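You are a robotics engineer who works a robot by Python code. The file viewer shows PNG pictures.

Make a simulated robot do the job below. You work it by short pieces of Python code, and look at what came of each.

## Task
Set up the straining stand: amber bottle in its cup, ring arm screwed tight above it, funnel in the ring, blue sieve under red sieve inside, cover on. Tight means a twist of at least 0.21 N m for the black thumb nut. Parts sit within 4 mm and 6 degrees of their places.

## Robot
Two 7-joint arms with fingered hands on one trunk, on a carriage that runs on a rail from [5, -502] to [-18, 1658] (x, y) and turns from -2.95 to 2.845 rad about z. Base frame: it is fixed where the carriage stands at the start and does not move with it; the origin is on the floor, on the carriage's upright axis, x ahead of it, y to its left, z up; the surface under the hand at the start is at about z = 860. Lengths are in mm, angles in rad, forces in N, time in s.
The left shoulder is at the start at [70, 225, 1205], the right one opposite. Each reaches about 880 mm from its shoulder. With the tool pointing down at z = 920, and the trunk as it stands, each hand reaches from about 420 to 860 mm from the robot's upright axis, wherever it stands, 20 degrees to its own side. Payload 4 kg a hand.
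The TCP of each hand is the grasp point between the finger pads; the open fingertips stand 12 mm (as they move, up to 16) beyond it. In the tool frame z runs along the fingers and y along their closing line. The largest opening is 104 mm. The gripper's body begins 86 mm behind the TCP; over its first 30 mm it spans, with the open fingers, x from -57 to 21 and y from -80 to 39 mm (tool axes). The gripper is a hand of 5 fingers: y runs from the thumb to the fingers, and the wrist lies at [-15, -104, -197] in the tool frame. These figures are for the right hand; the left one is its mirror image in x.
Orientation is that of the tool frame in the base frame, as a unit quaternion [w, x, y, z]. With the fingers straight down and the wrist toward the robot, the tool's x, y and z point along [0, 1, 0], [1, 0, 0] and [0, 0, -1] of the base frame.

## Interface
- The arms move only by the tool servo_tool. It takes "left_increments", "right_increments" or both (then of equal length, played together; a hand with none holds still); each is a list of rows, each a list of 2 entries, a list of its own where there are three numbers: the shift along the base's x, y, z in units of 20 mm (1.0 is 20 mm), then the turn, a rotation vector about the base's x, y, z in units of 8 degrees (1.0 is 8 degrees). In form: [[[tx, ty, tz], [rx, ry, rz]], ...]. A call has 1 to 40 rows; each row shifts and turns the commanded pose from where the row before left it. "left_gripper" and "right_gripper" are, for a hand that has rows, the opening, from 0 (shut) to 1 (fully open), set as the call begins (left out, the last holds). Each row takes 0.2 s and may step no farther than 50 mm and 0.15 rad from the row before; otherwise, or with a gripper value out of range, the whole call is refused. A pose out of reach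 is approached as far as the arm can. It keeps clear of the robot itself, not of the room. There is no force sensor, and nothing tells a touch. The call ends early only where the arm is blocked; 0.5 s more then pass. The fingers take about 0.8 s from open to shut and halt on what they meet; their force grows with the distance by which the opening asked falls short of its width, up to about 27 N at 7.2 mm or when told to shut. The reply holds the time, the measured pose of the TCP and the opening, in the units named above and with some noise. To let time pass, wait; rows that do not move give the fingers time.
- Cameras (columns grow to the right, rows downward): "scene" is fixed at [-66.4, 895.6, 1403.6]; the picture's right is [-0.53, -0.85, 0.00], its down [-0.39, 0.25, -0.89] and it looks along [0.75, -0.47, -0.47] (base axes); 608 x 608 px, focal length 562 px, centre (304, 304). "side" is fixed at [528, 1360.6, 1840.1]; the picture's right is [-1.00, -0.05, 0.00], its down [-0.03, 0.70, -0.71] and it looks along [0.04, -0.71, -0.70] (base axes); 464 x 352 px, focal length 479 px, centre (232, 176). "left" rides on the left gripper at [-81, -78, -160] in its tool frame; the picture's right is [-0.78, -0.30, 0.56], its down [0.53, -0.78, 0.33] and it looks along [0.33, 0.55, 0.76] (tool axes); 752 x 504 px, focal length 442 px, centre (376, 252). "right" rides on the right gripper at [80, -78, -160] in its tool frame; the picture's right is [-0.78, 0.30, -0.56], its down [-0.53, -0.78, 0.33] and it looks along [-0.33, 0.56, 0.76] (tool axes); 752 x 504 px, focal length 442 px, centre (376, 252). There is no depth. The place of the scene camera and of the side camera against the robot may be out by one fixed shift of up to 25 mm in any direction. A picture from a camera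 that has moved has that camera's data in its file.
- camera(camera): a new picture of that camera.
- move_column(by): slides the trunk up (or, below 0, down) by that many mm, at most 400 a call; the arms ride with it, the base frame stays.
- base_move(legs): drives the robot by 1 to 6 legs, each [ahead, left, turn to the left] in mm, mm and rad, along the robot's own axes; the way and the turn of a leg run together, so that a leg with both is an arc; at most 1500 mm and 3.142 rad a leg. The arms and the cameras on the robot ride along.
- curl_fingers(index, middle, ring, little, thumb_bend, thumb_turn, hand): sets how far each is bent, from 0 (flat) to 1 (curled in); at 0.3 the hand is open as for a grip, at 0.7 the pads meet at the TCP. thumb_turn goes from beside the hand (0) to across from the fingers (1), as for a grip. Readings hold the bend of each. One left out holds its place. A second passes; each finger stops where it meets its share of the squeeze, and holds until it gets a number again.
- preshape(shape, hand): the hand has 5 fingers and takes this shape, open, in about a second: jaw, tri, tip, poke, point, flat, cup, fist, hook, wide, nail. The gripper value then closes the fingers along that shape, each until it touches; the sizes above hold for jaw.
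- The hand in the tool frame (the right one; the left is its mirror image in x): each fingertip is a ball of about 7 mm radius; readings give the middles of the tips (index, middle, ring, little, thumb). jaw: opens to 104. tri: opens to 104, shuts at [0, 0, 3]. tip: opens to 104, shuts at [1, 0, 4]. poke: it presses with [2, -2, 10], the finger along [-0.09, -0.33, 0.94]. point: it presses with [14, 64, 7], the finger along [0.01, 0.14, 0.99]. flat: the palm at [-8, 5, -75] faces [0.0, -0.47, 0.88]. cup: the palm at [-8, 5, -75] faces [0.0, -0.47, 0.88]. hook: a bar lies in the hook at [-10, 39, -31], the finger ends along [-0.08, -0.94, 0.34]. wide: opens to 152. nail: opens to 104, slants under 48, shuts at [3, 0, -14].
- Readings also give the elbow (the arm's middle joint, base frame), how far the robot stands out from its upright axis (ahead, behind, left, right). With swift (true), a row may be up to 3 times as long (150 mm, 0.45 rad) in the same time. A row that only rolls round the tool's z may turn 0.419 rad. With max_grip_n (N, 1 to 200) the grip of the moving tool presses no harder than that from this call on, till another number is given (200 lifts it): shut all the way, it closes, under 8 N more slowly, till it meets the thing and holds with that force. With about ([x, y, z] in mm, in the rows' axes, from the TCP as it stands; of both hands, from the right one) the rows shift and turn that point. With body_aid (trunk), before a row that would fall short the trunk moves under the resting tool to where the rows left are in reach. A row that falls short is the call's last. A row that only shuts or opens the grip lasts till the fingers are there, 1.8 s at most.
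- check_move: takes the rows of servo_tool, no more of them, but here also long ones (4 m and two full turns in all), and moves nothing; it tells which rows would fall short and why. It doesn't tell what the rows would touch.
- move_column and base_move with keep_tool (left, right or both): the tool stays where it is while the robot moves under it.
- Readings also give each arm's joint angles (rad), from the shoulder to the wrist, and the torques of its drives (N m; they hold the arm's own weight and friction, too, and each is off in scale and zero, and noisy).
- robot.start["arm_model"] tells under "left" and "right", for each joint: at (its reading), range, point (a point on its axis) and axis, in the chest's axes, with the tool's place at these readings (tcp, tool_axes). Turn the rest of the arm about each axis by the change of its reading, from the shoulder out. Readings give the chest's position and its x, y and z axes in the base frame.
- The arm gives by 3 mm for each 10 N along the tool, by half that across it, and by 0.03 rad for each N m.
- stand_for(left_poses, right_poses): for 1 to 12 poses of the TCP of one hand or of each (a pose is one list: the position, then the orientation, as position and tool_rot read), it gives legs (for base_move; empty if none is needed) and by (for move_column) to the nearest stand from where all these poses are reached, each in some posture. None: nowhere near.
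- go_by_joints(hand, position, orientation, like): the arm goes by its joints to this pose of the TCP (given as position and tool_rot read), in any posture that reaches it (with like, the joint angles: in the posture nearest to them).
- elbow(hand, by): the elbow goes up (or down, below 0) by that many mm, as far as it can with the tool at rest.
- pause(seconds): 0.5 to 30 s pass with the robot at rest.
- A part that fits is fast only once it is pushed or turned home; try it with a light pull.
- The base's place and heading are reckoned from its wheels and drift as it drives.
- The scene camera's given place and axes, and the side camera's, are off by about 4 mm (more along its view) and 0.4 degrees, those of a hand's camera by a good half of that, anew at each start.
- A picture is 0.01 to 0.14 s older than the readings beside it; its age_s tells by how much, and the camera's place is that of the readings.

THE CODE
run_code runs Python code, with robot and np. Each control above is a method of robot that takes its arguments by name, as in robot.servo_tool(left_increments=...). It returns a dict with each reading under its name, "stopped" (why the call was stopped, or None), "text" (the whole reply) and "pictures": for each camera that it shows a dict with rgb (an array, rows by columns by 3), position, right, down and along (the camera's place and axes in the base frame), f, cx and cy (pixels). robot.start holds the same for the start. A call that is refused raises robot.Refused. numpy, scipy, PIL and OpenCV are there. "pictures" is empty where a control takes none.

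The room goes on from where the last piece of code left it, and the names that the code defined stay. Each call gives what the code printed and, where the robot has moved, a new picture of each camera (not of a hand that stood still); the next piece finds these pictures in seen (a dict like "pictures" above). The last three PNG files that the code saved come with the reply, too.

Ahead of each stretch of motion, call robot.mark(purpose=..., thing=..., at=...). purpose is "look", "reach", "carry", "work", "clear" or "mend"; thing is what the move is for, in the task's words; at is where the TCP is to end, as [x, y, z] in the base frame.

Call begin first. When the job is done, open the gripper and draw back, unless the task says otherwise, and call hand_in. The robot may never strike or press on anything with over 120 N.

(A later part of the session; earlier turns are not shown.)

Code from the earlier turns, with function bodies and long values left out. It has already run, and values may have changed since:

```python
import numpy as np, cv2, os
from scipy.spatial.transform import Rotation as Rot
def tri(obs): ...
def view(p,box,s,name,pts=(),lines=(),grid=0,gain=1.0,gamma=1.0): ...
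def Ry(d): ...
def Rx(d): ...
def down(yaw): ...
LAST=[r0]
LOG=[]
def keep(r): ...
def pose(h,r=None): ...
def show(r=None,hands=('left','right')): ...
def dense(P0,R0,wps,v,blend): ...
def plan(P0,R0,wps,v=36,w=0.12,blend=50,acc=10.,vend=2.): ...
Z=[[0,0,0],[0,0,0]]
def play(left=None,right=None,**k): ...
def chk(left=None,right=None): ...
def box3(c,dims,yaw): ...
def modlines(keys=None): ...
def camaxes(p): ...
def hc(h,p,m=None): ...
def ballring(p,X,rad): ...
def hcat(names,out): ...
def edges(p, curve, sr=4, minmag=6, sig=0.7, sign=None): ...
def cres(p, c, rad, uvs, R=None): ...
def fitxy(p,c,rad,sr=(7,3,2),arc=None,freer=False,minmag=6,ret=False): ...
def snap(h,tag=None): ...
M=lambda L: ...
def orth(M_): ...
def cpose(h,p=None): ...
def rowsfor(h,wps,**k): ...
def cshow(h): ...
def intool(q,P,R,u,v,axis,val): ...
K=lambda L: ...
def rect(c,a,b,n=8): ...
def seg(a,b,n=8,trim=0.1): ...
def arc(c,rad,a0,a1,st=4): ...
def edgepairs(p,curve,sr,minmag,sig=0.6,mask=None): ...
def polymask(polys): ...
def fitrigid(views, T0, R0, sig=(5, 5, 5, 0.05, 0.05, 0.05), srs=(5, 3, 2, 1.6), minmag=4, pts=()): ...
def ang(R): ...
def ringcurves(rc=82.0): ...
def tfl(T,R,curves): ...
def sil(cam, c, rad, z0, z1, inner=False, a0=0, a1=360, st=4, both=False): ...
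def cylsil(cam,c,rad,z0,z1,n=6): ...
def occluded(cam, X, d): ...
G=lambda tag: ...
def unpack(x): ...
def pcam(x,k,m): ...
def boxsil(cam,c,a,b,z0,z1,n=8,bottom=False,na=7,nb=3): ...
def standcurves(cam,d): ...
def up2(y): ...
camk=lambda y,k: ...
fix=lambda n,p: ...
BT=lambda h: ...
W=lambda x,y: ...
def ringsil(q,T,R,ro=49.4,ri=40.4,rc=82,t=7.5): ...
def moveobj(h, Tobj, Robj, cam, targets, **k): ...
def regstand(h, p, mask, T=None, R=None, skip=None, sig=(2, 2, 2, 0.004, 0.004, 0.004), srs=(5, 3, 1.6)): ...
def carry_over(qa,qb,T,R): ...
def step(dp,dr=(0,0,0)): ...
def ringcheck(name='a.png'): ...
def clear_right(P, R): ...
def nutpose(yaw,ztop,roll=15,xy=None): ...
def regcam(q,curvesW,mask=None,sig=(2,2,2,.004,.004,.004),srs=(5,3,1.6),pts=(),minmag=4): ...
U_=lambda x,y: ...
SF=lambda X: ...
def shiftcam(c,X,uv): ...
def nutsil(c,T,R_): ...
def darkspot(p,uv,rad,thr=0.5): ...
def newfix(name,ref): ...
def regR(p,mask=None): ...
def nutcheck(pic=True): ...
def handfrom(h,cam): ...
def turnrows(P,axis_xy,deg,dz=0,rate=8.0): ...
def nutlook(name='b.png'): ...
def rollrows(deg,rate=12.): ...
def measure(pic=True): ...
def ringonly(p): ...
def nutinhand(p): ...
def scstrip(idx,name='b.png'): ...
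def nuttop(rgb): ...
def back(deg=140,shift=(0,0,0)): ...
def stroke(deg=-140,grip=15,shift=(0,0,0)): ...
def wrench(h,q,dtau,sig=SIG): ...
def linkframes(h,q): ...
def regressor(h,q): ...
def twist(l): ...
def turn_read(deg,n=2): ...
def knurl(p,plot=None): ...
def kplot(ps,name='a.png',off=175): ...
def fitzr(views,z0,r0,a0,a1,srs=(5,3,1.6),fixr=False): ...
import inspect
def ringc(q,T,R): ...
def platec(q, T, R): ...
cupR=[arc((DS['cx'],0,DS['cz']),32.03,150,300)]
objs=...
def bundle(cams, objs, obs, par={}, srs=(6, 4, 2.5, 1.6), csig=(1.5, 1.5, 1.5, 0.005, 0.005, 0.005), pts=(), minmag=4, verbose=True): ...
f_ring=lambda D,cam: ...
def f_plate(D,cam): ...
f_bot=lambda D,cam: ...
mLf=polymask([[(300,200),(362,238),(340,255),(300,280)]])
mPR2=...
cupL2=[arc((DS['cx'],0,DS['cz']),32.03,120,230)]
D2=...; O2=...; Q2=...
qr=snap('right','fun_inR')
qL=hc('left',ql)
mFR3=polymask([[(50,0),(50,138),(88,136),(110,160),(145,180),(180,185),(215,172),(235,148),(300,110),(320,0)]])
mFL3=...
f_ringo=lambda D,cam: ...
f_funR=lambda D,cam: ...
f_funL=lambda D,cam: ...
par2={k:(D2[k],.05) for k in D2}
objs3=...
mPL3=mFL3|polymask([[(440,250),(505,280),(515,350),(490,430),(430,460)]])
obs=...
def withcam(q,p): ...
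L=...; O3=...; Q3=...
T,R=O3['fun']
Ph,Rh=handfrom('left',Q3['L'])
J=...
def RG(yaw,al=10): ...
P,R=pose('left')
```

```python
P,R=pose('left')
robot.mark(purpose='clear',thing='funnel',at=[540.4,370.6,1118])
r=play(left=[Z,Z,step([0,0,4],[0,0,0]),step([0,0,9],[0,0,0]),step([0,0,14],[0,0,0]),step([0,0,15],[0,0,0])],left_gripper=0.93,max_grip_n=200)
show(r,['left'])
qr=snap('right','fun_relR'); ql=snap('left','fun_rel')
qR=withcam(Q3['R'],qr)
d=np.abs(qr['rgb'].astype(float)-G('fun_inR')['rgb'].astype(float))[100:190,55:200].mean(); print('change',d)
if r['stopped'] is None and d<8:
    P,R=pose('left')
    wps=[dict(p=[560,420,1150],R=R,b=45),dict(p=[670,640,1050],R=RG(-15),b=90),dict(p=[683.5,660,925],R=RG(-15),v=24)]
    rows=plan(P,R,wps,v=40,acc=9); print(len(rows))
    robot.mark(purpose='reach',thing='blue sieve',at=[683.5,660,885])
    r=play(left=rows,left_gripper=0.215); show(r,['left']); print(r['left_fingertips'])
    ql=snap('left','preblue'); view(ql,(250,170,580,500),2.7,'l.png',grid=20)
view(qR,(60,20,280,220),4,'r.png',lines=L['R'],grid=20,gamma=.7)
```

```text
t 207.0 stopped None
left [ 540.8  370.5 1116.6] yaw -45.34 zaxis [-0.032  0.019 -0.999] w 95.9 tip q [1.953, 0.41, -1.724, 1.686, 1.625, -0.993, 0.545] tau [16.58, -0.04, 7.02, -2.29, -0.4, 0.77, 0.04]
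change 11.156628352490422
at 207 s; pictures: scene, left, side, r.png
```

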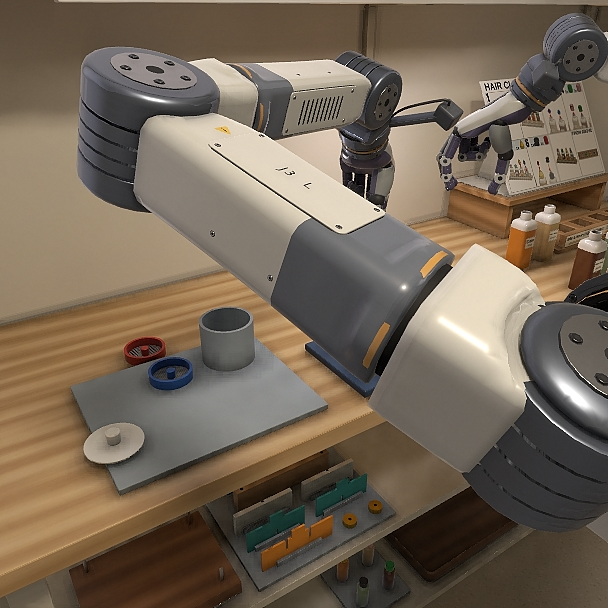

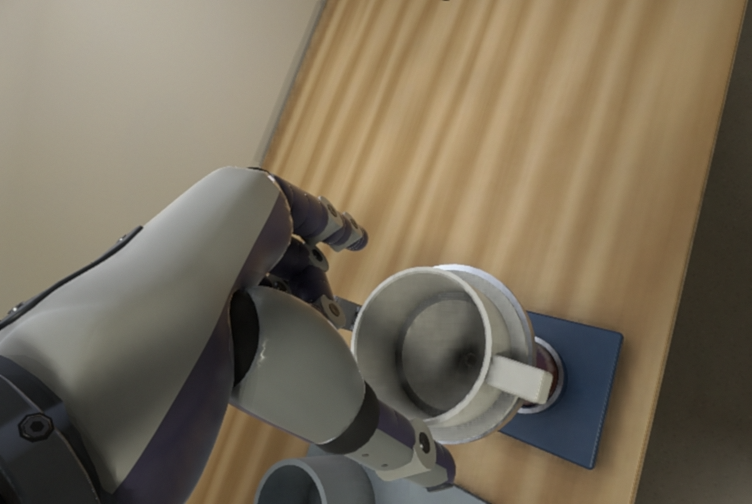

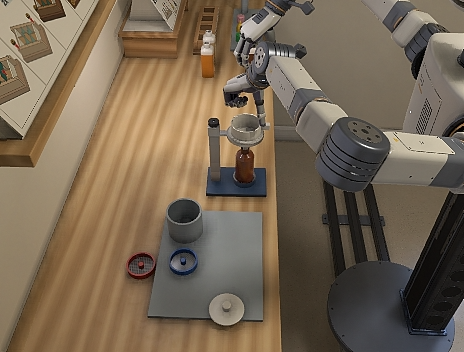

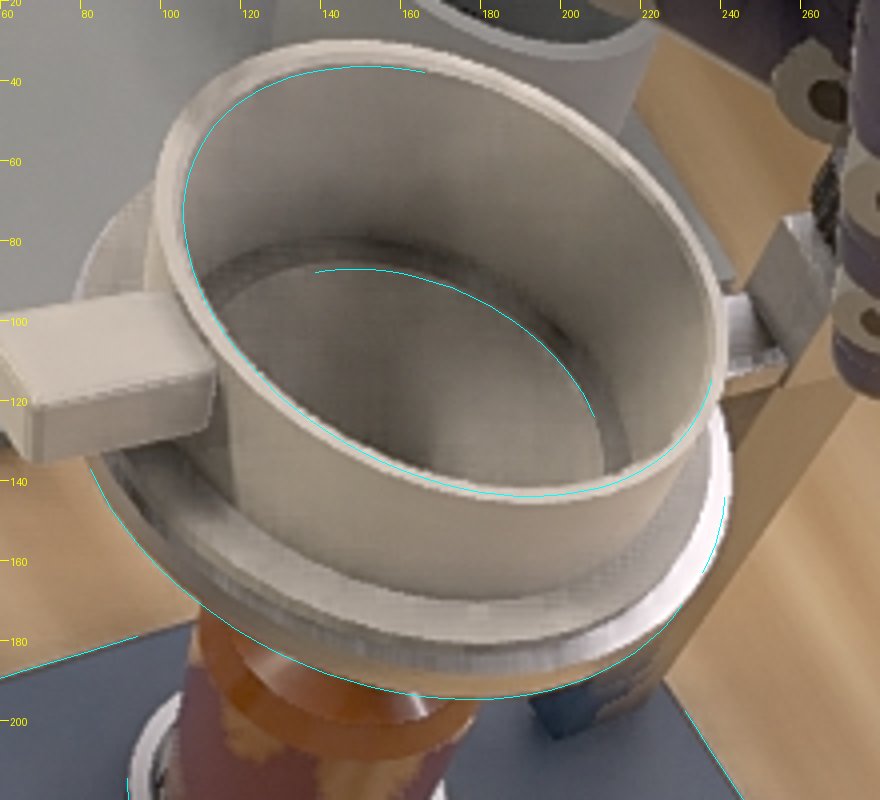

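```python
qL=hc('left',ql)
mFR4=polymask([[(50,0),(50,138),(88,136),(110,160),(145,178),(180,183),(215,170),(235,148),(236,120),(300,110),(320,0)]])
mFL4=polymask([[(300,200),(420,262),(455,272),(490,290),(515,325),(524,362),(555,372),(550,408),(515,405),(490,425),(460,438),(460,490),(300,490)]])
mPL4=mFL4|polymask([[(440,255),(520,290),(540,340),(535,400),(490,440),(430,460)]])
f_funR=lambda D,cam:[arc((0,0,0),D['fi'],0,360),arc((0,0,D['lz']),D['lr'],-10,90)]
f_funL=lambda D,cam:[arc((0,0,0),D['fi'],140,380),arc((0,0,D['lz']),D['lr'],-70,70)]
par4={k:(D2[k],.3) for k in D2}
objs4=dict(stand=objs['stand'],ring=(O2['ring'][0],np.eye(3),(.5,.5,.5,.002,.002,1e-4)),fun=(np.array([543,371.5,1083.8]),np.eye(3),(5,5,5,.06,.06,1e-4)))
obs=[('R','stand',f_plate,mPR2|mFR4),('L','stand',f_plate,mPL4),('R','stand',lambda D,c:cupR,None),('L','stand',lambda D,c:cupL2,mPL4),('R','ring',f_ringo,mFR4),('L','ring',f_ringo,mFL4),('R','fun',f_funR,None),('L','fun',f_funL,None)]
Q4,O4,D4,L=bundle(dict(R=withcam(Q2['R'],qr),L=qL),objs4,obs,par4,srs=(4,3,2,1.6),csig=dict(R=(.3,.3,.3,.001,.001,.001),L=(1.5,1.5,3,.005,.005,.005)))
T,R=O4['fun']; print('flange',T+R@[0,0,D2['fb']],'ring top',O4['ring'][0][2]+7)
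view(Q4['R'],(60,20,280,220),4,'r.png',lines=L['R'],grid=20,gamma=.7); view(Q4['L'],(330,240,600,480),3.6,'l.png',lines=L['L'],grid=20)
view(snap('side'),(200,95,280,165),10,'s.png',gamma=.8)
```

```text
cam R [-0.15  0.03  0.05] [ 0.01  0.02 -0.  ]
cam L [ 0.59  1.19 -3.3 ] [ 0.16  0.   -0.15]
stand [ 624.38  371.28 1042.45] axis [ 0. -0.  1.] sd [0.01 0.01 0.01] [0. 0.]
ring [ 543.77  371.61 1041.65] axis [-0.003  0.     1.   ] sd [0.25 0.24 0.43] [0.11 0.27]
fun [ 542.2   372.12 1083.82] axis [-0.001 -0.001  1.   ] sd [0.31 0.3  0.48] [0.13 0.18]
{'x0': (-143.5, 0.3), 'pyn': (-53.2, 0.13), 'ro': (48.64, 0.11), 'ri': (39.74, 0.3), 'fi': (36.07, 0.1), 'fb': (-33.82, 0.3), 'ft': (-29.78, 0.3), 'fr': (45.45, 0.3), 'lz': (-40.96, 0.33), 'lr': (30.24, 0.18), 'tz': (-106.18, 0.3), 'tr': (5.97, 0.3), 'bi': (9.96, 0.3), 'bo': (10.04, 0.3)}
[('R', 'stand', 38, 0.1), ('L', 'stand', 21, 0.16), ('R', 'stand', 37, 0.01), ('L', 'stand', 24, 0.02), ('R', 'ring', 42, 0.16), ('L', 'ring', 36, 0.18), ('R', 'fun', 115, 0.35), ('L', 'fun', 95, 0.19)] []
flange [ 542.237  372.142 1049.992] ring top 1048.6539426346608
at 207 s; pictures: r.png, l.png, s.png
```

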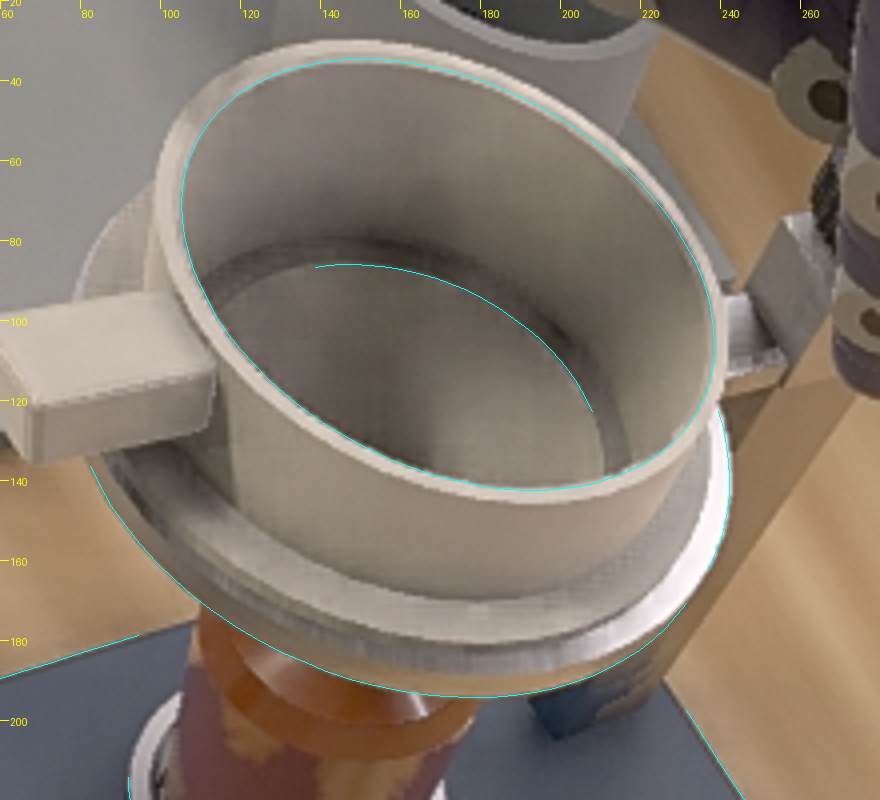

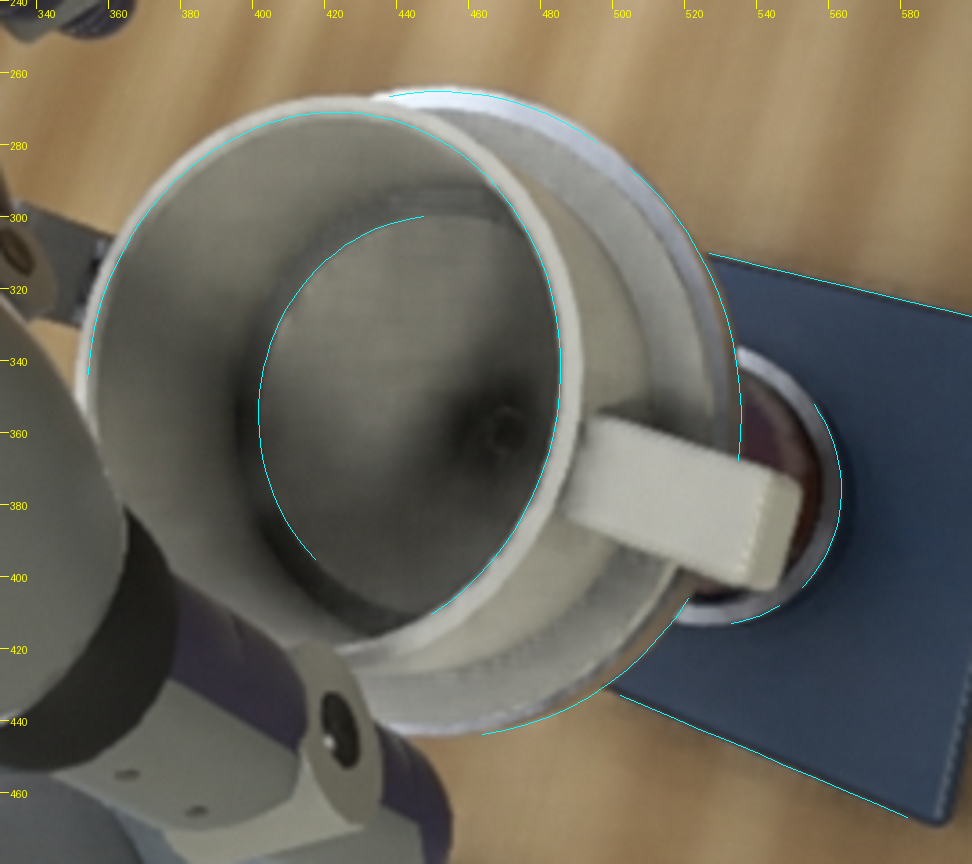

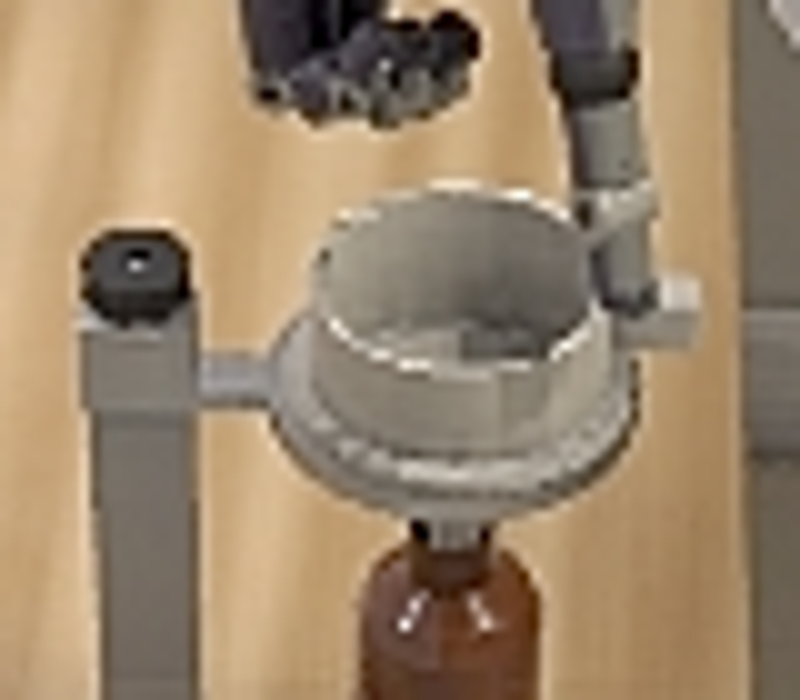

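```python
FUN=O4['fun'][0].copy(); QRF=Q4['R']; DF=dict(D4)
P,R=pose('left')
wps=[dict(p=[562,425,1150],R=R,b=45),dict(p=[672,645,1050],R=RG(-15),b=90),dict(p=[683.5,660,925],R=RG(-15),v=24)]
rows=plan(P,R,wps,v=40,acc=9); print(len(rows))
robot.mark(purpose='reach',thing='blue sieve',at=[683.5,660,885])
r=play(left=rows,left_gripper=0.215); show(r,['left']); print(r['left_fingertips'])
ql=snap('left','preblue'); view(ql,(250,170,580,500),2.7,'l.png',grid=20)
qs=snap('scene','preblueS'); view(qs,(100,250,280,420),5,'s.png',grid=20)
```

```text
17
t 210.8 stopped None
left [683.5 661.1 923.5] yaw -14.74 zaxis [ 0.039  0.171 -0.985] w 19.9 tip q [1.67, 0.721, -1.995, 1.44, 1.126, -0.757, 0.684] tau [18.48, -0.02, 6.89, -0.9, -0.54, 0.5, 0.03]
[[0.0, 17.6, 4.1], [9.8, -4.2, -46.8], [25.0, -7.2, -56.6], [36.2, -7.3, -62.3], [0.1, -18.8, 3.0]]
at 211 s; pictures: scene, left, side, l.png, s.png
```

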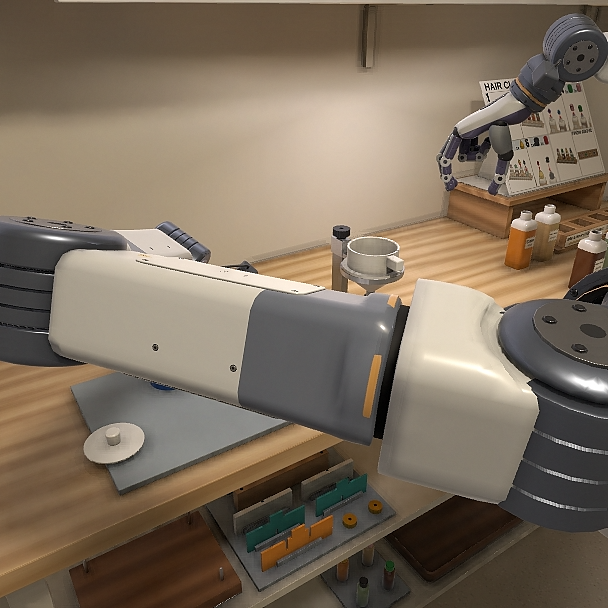

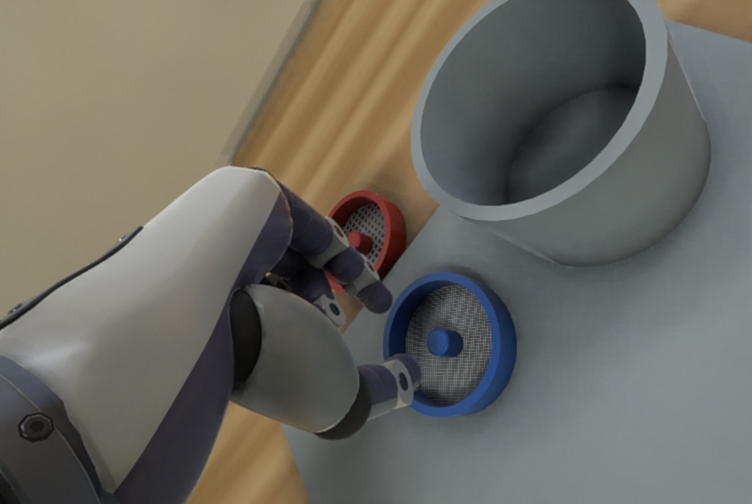

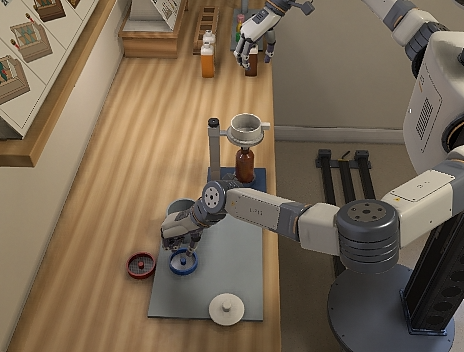

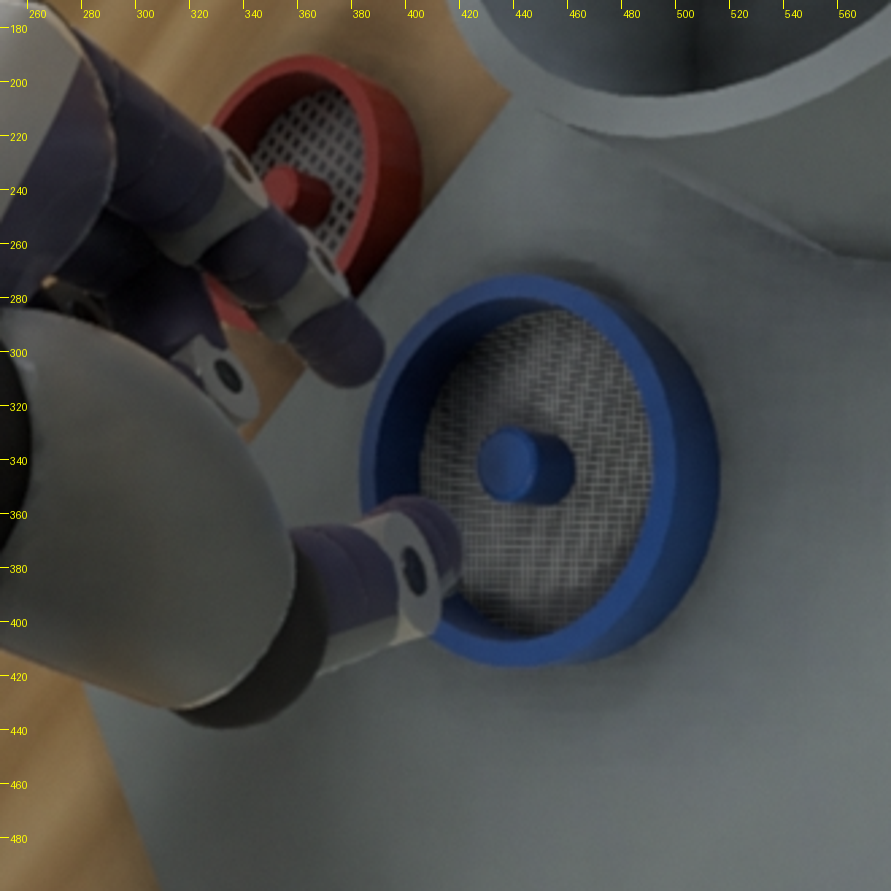

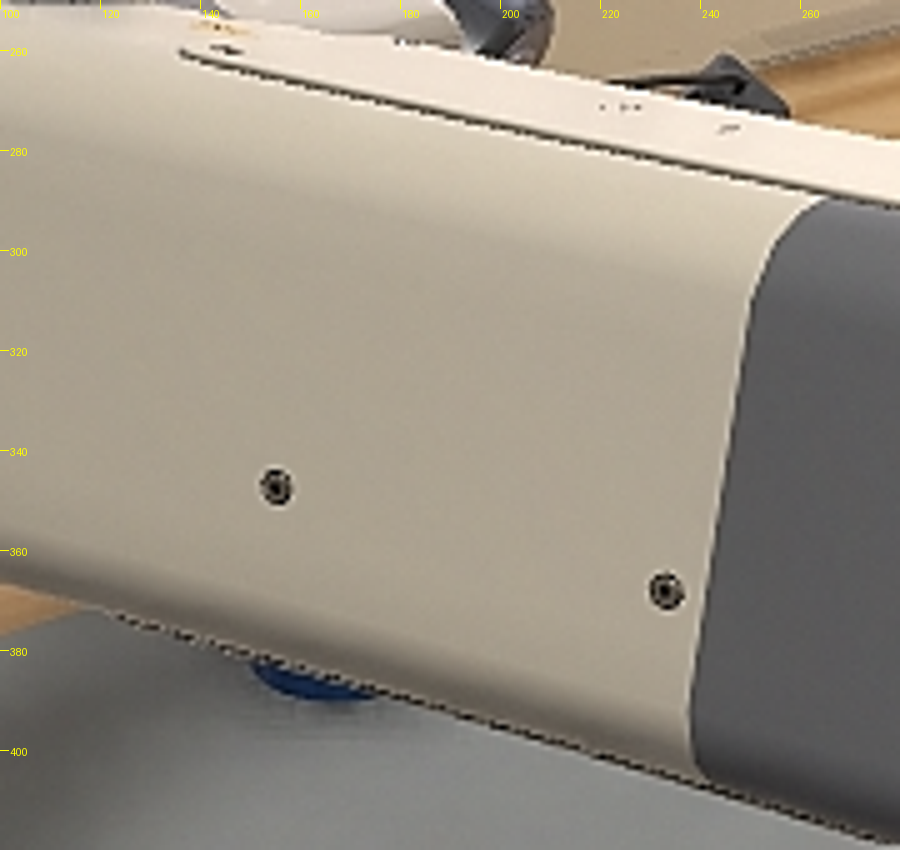

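```python
qL=hc('left',ql); Ph,Rh=handfrom('left',qL); print(Ph)
def azim(cam): return np.degrees(np.arctan2(cam[1],cam[0]))
def f_sieve(D,cam):
    a=azim(cam)
    return [arc((0,0,0),D['so'],a+100,a+260),arc((0,0,0),D['si'],0,360),arc((0,0,-D['sh']),D['so'],a-64,a+64),arc((0,0,-D['mz']),D['si'],a+125,a+235),
            arc((0,0,-D['kz']),D['kr'],a+95,a+265,10),arc((0,0,-D['mz']),D['kr'],a-75,a+75,10)]
def f_sieve2(D,cam):
    a=azim(cam); return [arc((0,0,0),D['so'],a-50,a+50),arc((0,0,-D['kz']),D['kr'],a-50,a+50,10)]
mTh=polymask([[(250,170),(300,190),(385,280),(395,300),(385,318),(370,360),(405,348),(425,365),(422,395),(412,412),(340,445),(250,440)]])
ps=dict(so=(35.3,.05),si=(31.,1),sh=(16.5,2),mz=(13.5,2),kz=(2.,2),kr=(7.,1))
ob=dict(s=(np.array([683.5,660,886.]),np.eye(3),(5,5,5,.003,.003,1e-4)))
Qb,Ob,Db,L=bundle(dict(L=qL),ob,[('L','s',f_sieve,mTh)],ps,srs=(6,4,2,1.6),csig=(1e-3,)*3+(1e-5,)*3,minmag=2)
print('in tool',Rh.T@(Ob['s'][0]-Ph))
view(Qb['L'],(360,255,540,435),5,'l.png',lines=L['L']+tfl(*Ob['s'][:2],f_sieve2(Db,Qb['L']['position']-Ob['s'][0])),grid=20,gamma=.6)
```

```text
[684.366 660.272 922.447]
cam L [-0. -0.  0.] [-0.  0. -0.]
s [683.83 661.24 884.52] axis [-0.    -0.001  1.   ] sd [0.26 0.22 0.45] [0.14 0.13]
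{'so': (35.3, 0.05), 'si': (30.96, 0.08), 'sh': (15.7, 0.28), 'mz': (14.5, 0.17), 'kz': (2.01, 0.22), 'kr': (6.9, 0.09)}
[('L', 's', 179, 0.02)] []
in tool [-5.928 -0.587 37.468]
at 211 s; pictures: l.png
```

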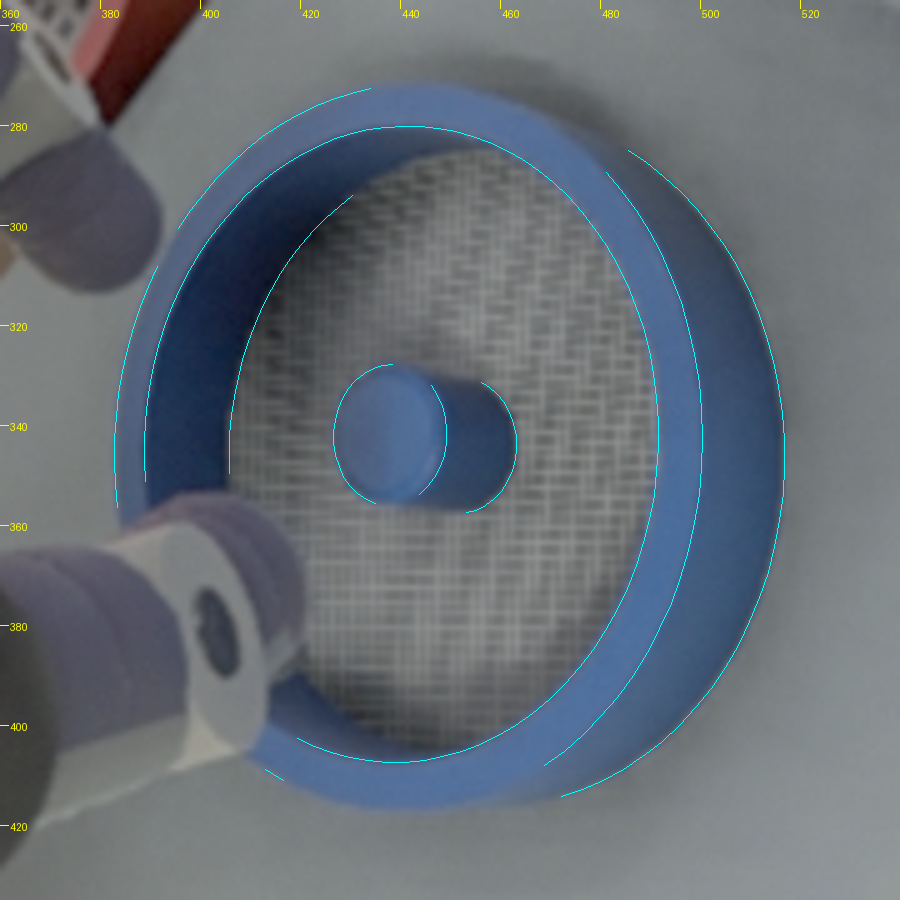

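```python
P,R=pose('left')
rows=plan(P,R,[dict(p=P+[-0.1,0.2,-39.4],R=R)],v=12,acc=5,vend=1.5)
r=play(left=rows); show(r,['left']); print(r['left_fingertips'])
ql=snap('left','atblue'); qL=hc('left',ql); Ph,Rh=handfrom('left',qL); print(Ph)
view(qL,(280,210,500,430),4,'l.png',lines=tfl(*Ob['s'][:2],f_sieve(Db,qL['position']-Ob['s'][0])),grid=20,gamma=.6)
```

```text
t 212.2 stopped None
left [683.9 660.8 885.6] yaw -14.74 zaxis [ 0.039  0.171 -0.985] w 19.9 tip q [1.592, 0.703, -1.993, 1.403, 1.056, -0.71, 0.73] tau [18.19, -0.22, 6.59, -0.97, -0.55, 0.65, 0.07]
[[0.0, 17.6, 4.1], [9.8, -4.2, -46.8], [25.0, -7.2, -56.6], [36.2, -7.3, -62.3], [0.1, -18.8, 3.0]]
[684.469 660.512 883.674]
at 212 s; pictures: scene, left, side, l.png
```

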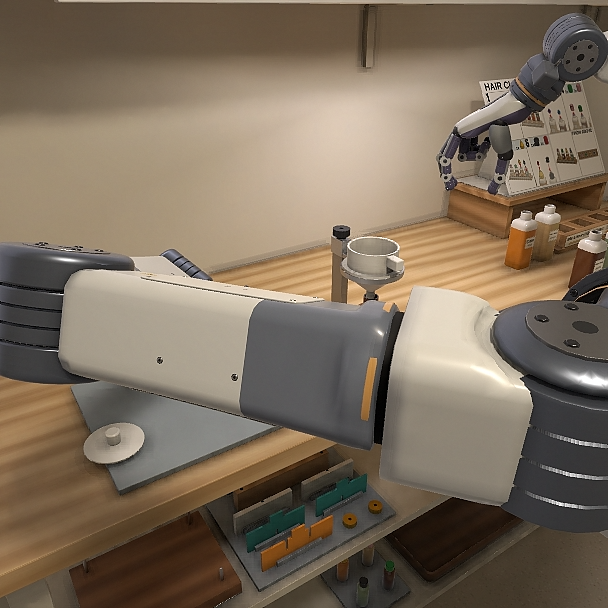

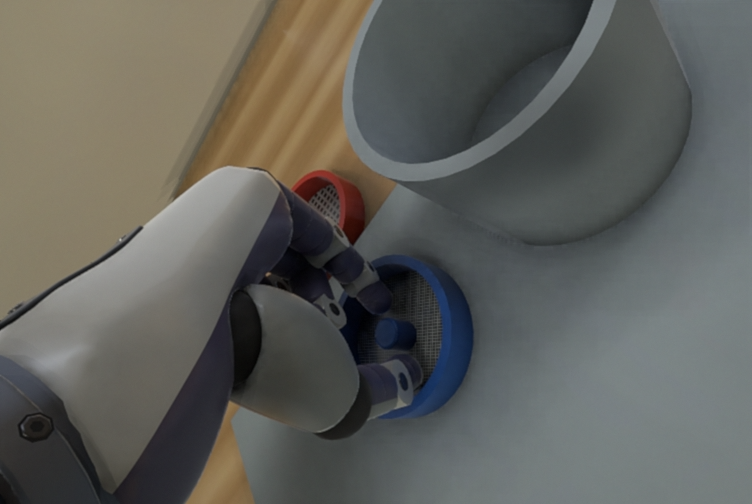

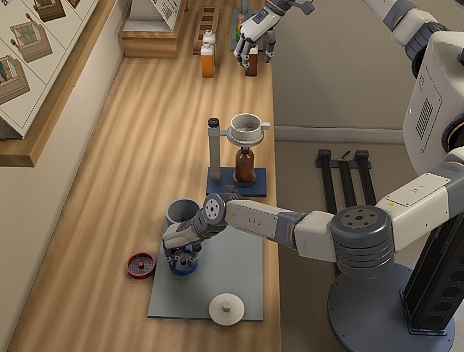

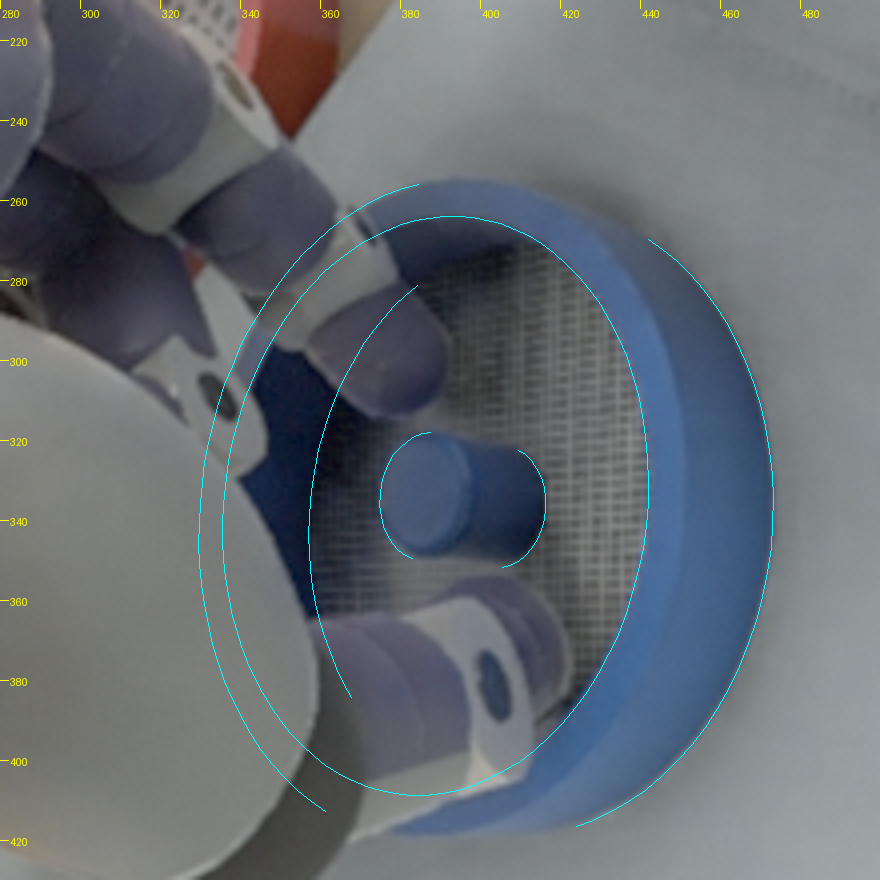

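```python
r=play(left=[step([0,0,-1.3],[0,0,0]),Z,Z],left_gripper=0.0,max_grip_n=10); show(r,['left']); print(r['left_fingertips'])
ql=snap('left','gripblue'); qL=hc('left',ql); Ph,Rh=handfrom('left',qL); print(Ph)
view(qL,(280,210,500,430),4,'l.png',lines=tfl(*Ob['s'][:2],f_sieve(Db,qL['position']-Ob['s'][0])),grid=20,gamma=.6)
```

```text
t 213.3 stopped None
left [682.4 662.3 884.6] yaw -14.74 zaxis [ 0.039  0.171 -0.985] w 10.4 tip q [1.592, 0.705, -1.993, 1.403, 1.054, -0.709, 0.728] tau [17.9, -0.65, 6.54, -1.03, -0.44, 0.57, -0.01]
[[-0.5, 9.1, 3.2], [9.2, -2.5, -49.8], [24.7, -7.3, -58.0], [36.1, -8.5, -64.4], [-0.6, -13.4, 3.1]]
[683.537 661.454 885.621]
at 213 s; pictures: scene, left, side, l.png
```

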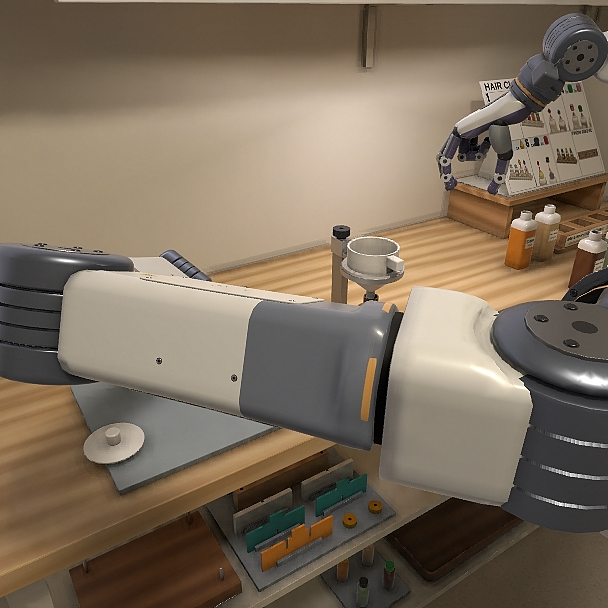

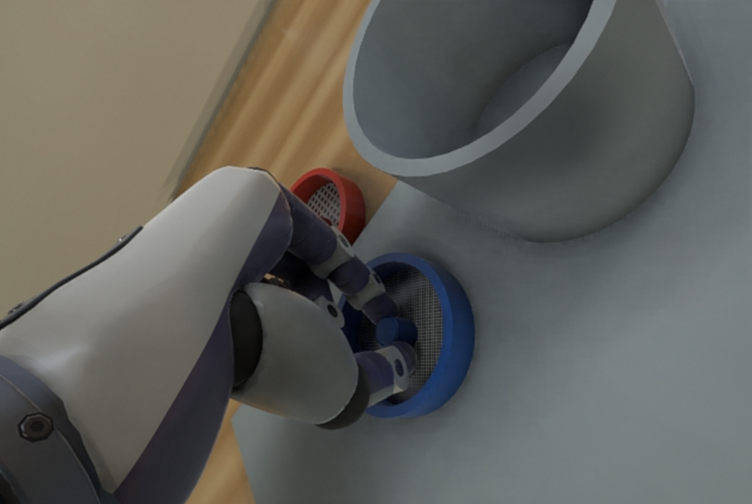

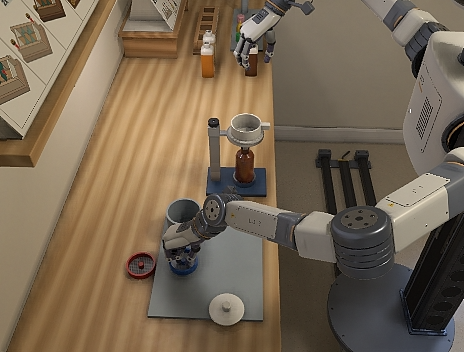

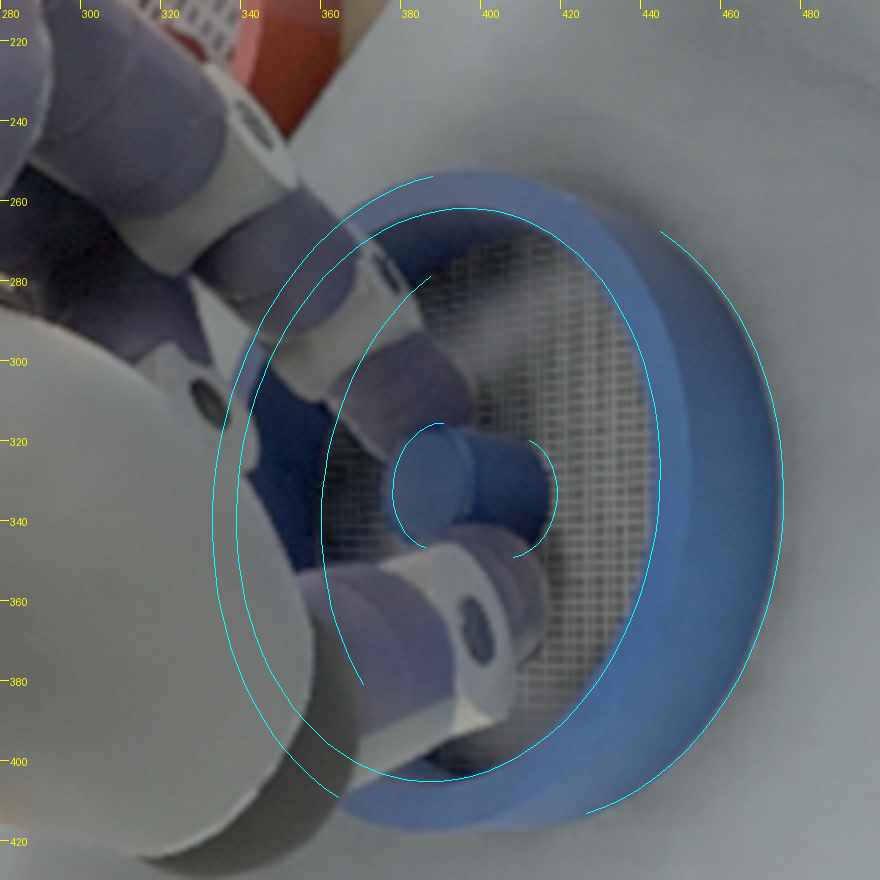

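```python
mTh2=polymask([[(250,170),(300,190),(372,262),(400,305),(400,322),(375,322),(372,345),(405,338),(420,350),(420,375),(410,392),(365,412),(340,435),(250,440)]])
psb={k:(Db[k],.02) for k in Db}
def fitsieve(p,T0,R0,mask,par,fn=None,sig=(4,4,4,.06,.06,1e-4),srs=(5,3,2,1.6),verbose=False):
    q=hc('left',p); Ph,Rh=handfrom('left',q)
    Q_,O_,D_,L_=bundle(dict(L=q),dict(s=(Ph+Rh@T0,Rh@R0,sig)),[('L','s',fn or f_sieve,mask)],par,srs=srs,csig=(1e-3,)*3+(1e-5,)*3,minmag=2,verbose=verbose)
    T,R=O_['s']; return Rh.T@(T-Ph),Rh.T@R,q,L_['L'],T,R
for tag in ('atblue','gripblue'):
    q=hc('left',G(tag)); Ph,Rh=handfrom('left',q)
    Tt,Rt,q,Ls,T,R=fitsieve(G(tag),np.array([0,-1,-0.5]),Rh.T,mTh2 if tag=='gripblue' else mTh,psb,verbose=True); print(tag,Tt.round(2),Rt[:,2].round(3))
tips=np.array(LAST[0]['left_fingertips'])[[0,4]]; print('tips in sieve',((tips-Tt)@Rt).round(1))
view(q,(280,210,500,430),4,'l.png',lines=Ls,pts=[Ph+Rh@t for t in tips],grid=20,gamma=.6)
```

```text
cam L [-0. -0.  0.] [-0.  0. -0.]
s [684.29 661.34 883.82] axis [0.002 0.003 1.   ] sd [0.15 0.11 0.27] [0.24 0.21]
{'so': (35.3, 0.02), 'si': (30.95, 0.02), 'sh': (15.7, 0.02), 'mz': (14.49, 0.02), 'kz': (2.01, 0.02), 'kr': (6.9, 0.02)}
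[('L', 's', 92, 0.01)] []
atblue [ 0.77 -0.39 -0.01] [ 0.18  -0.003 -0.984]
cam L [-0.  0. -0.] [0. 0. 0.]
s [682.8  660.77 887.  ] axis [ 0.014 -0.004  1.   ] sd [0.13 0.1  0.23] [0.21 0.19]
{'so': (35.3, 0.02), 'si': (30.95, 0.02), 'sh': (15.71, 0.02), 'mz': (14.5, 0.02), 'kz': (2.0, 0.02), 'kr': (6.91, 0.02)}
[('L', 's', 104, 0.05)] []
gripblue [-0.59 -0.54 -1.5 ] [ 0.18   0.011 -0.984]
tips in sieve [[  9.6  -1.6  -4.5]
 [-12.2   4.1  -4.7]]
at 213 s; pictures: l.png
```

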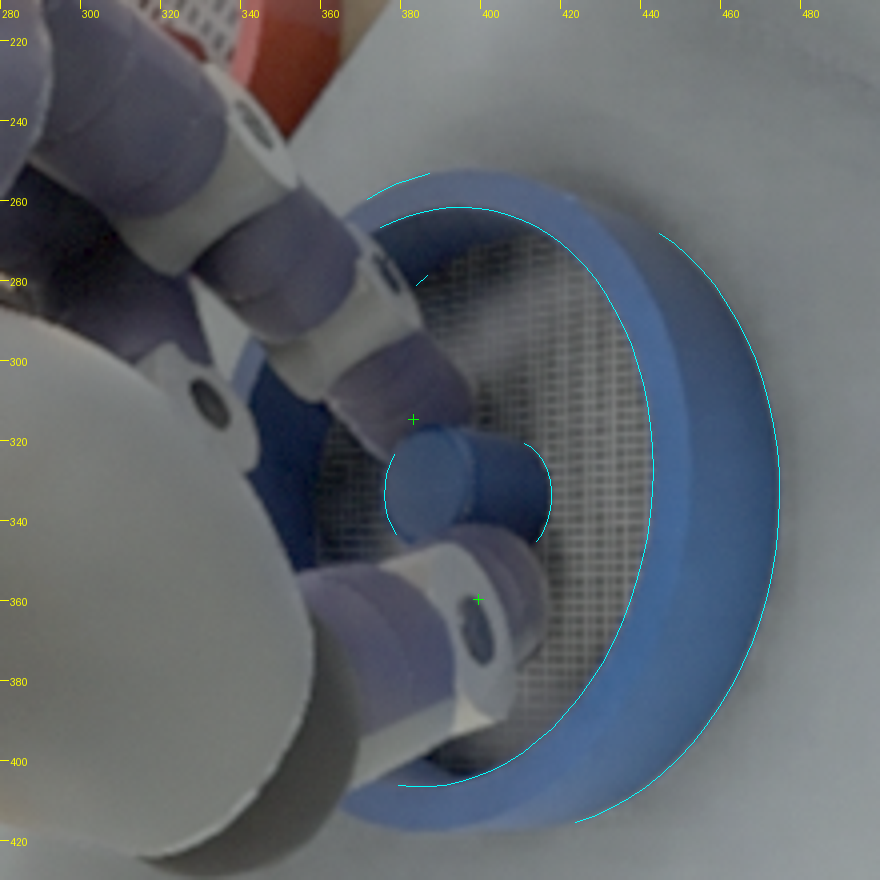

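```python
robot.mark(purpose='carry',thing='blue sieve',at=[542.2,372.1,1056])
r=play(left=[step([0,0,3],[0,0,0]),step([0,0,6],[0,0,0]),step([0,0,7],[0,0,0])])
ql=snap('left','liftblue')
Tt2,Rt2,q,Ls,T,R=fitsieve(ql,Tt,Rt,mTh2,psb); print(Tt2.round(2),Rt2[:,2].round(3),r['left_grip_width'],r['left_fingertips'])
view(q,(280,210,500,430),4,'l.png',lines=Ls,grid=20,gamma=.6)
ok=np.linalg.norm(Tt2-Tt)<1.5 and np.linalg.norm(Rt2[:,2]-Rt[:,2])<0.06 and r['left_grip_width']>8
P,R=pose('left')
wps=[dict(p=[676,655,1020],R=RG(-15),b=70),dict(p=[560,430,1160],R=RG(-45),b=60),dict(p=[542.5,373,1150],R=RG(-45),b=22,v=26),dict(p=[542.5,372.5,1108],R=RG(-45),v=14)]
rows=plan(P,R,wps,v=34,acc=7); X=P+np.cumsum(np.array([r_[0] for r_ in rows])*20,0); print(X.round(0)); print(ok)
if ok:
    r=play(left=rows); show(r,['left']); print(r['left_fingertips'])
    ql=snap('left','overblue'); qr=snap('right','overblueR')
    view(ql,(280,190,580,490),3,'l.png',grid=20,gamma=.7); view(qr,(40,0,320,220),3.4,'r.png',grid=20,gamma=.7)
```

```text
[-1.21 -0.55 -1.48] [ 0.189  0.006 -0.982] 10.8 [[-0.5, 9.1, 3.2], [7.6, -2.3, -57.9], [25.3, -5.8, -65.6], [37.0, -4.7, -69.8], [-0.2, -13.2, 3.4]]
[[ 682.  660.  908.]
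 [ 682.  659.  921.]
 [ 681.  658.  940.]
 [ 679.  657.  966.]
 [ 674.  649.  997.]
 [ 665.  632. 1026.]
 [ 653.  610. 1048.]
 [ 639.  583. 1065.]
 [ 625.  557. 1081.]
 [ 612.  531. 1097.]
 [ 598.  504. 1114.]
 [ 585.  478. 1130.]
 [ 571.  451. 1145.]
 [ 561.  427. 1154.]
 [ 552.  403. 1155.]
 [ 546.  384. 1150.]
 [ 543.  375. 1139.]
 [ 542.  373. 1126.]
 [ 542.  373. 1113.]
 [ 542.  372. 1108.]]
True
t 218.8 stopped None
left [ 544.   376.2 1105.9] yaw -45.08 zaxis [ 0.127  0.119 -0.985] w 9.6 tip q [2.0, 0.384, -1.798, 1.782, 1.414, -0.99, 0.674] tau [16.01, 0.6, 6.71, -3.23, -0.63, 0.67, 0.01]
[[-0.4, 11.6, 3.9], [7.8, -2.7, -57.1], [24.8, -5.2, -63.6], [36.0, -6.1, -69.4], [-0.1, -12.6, 3.1]]
at 219 s; pictures: scene, left, side, l.png, r.png
```

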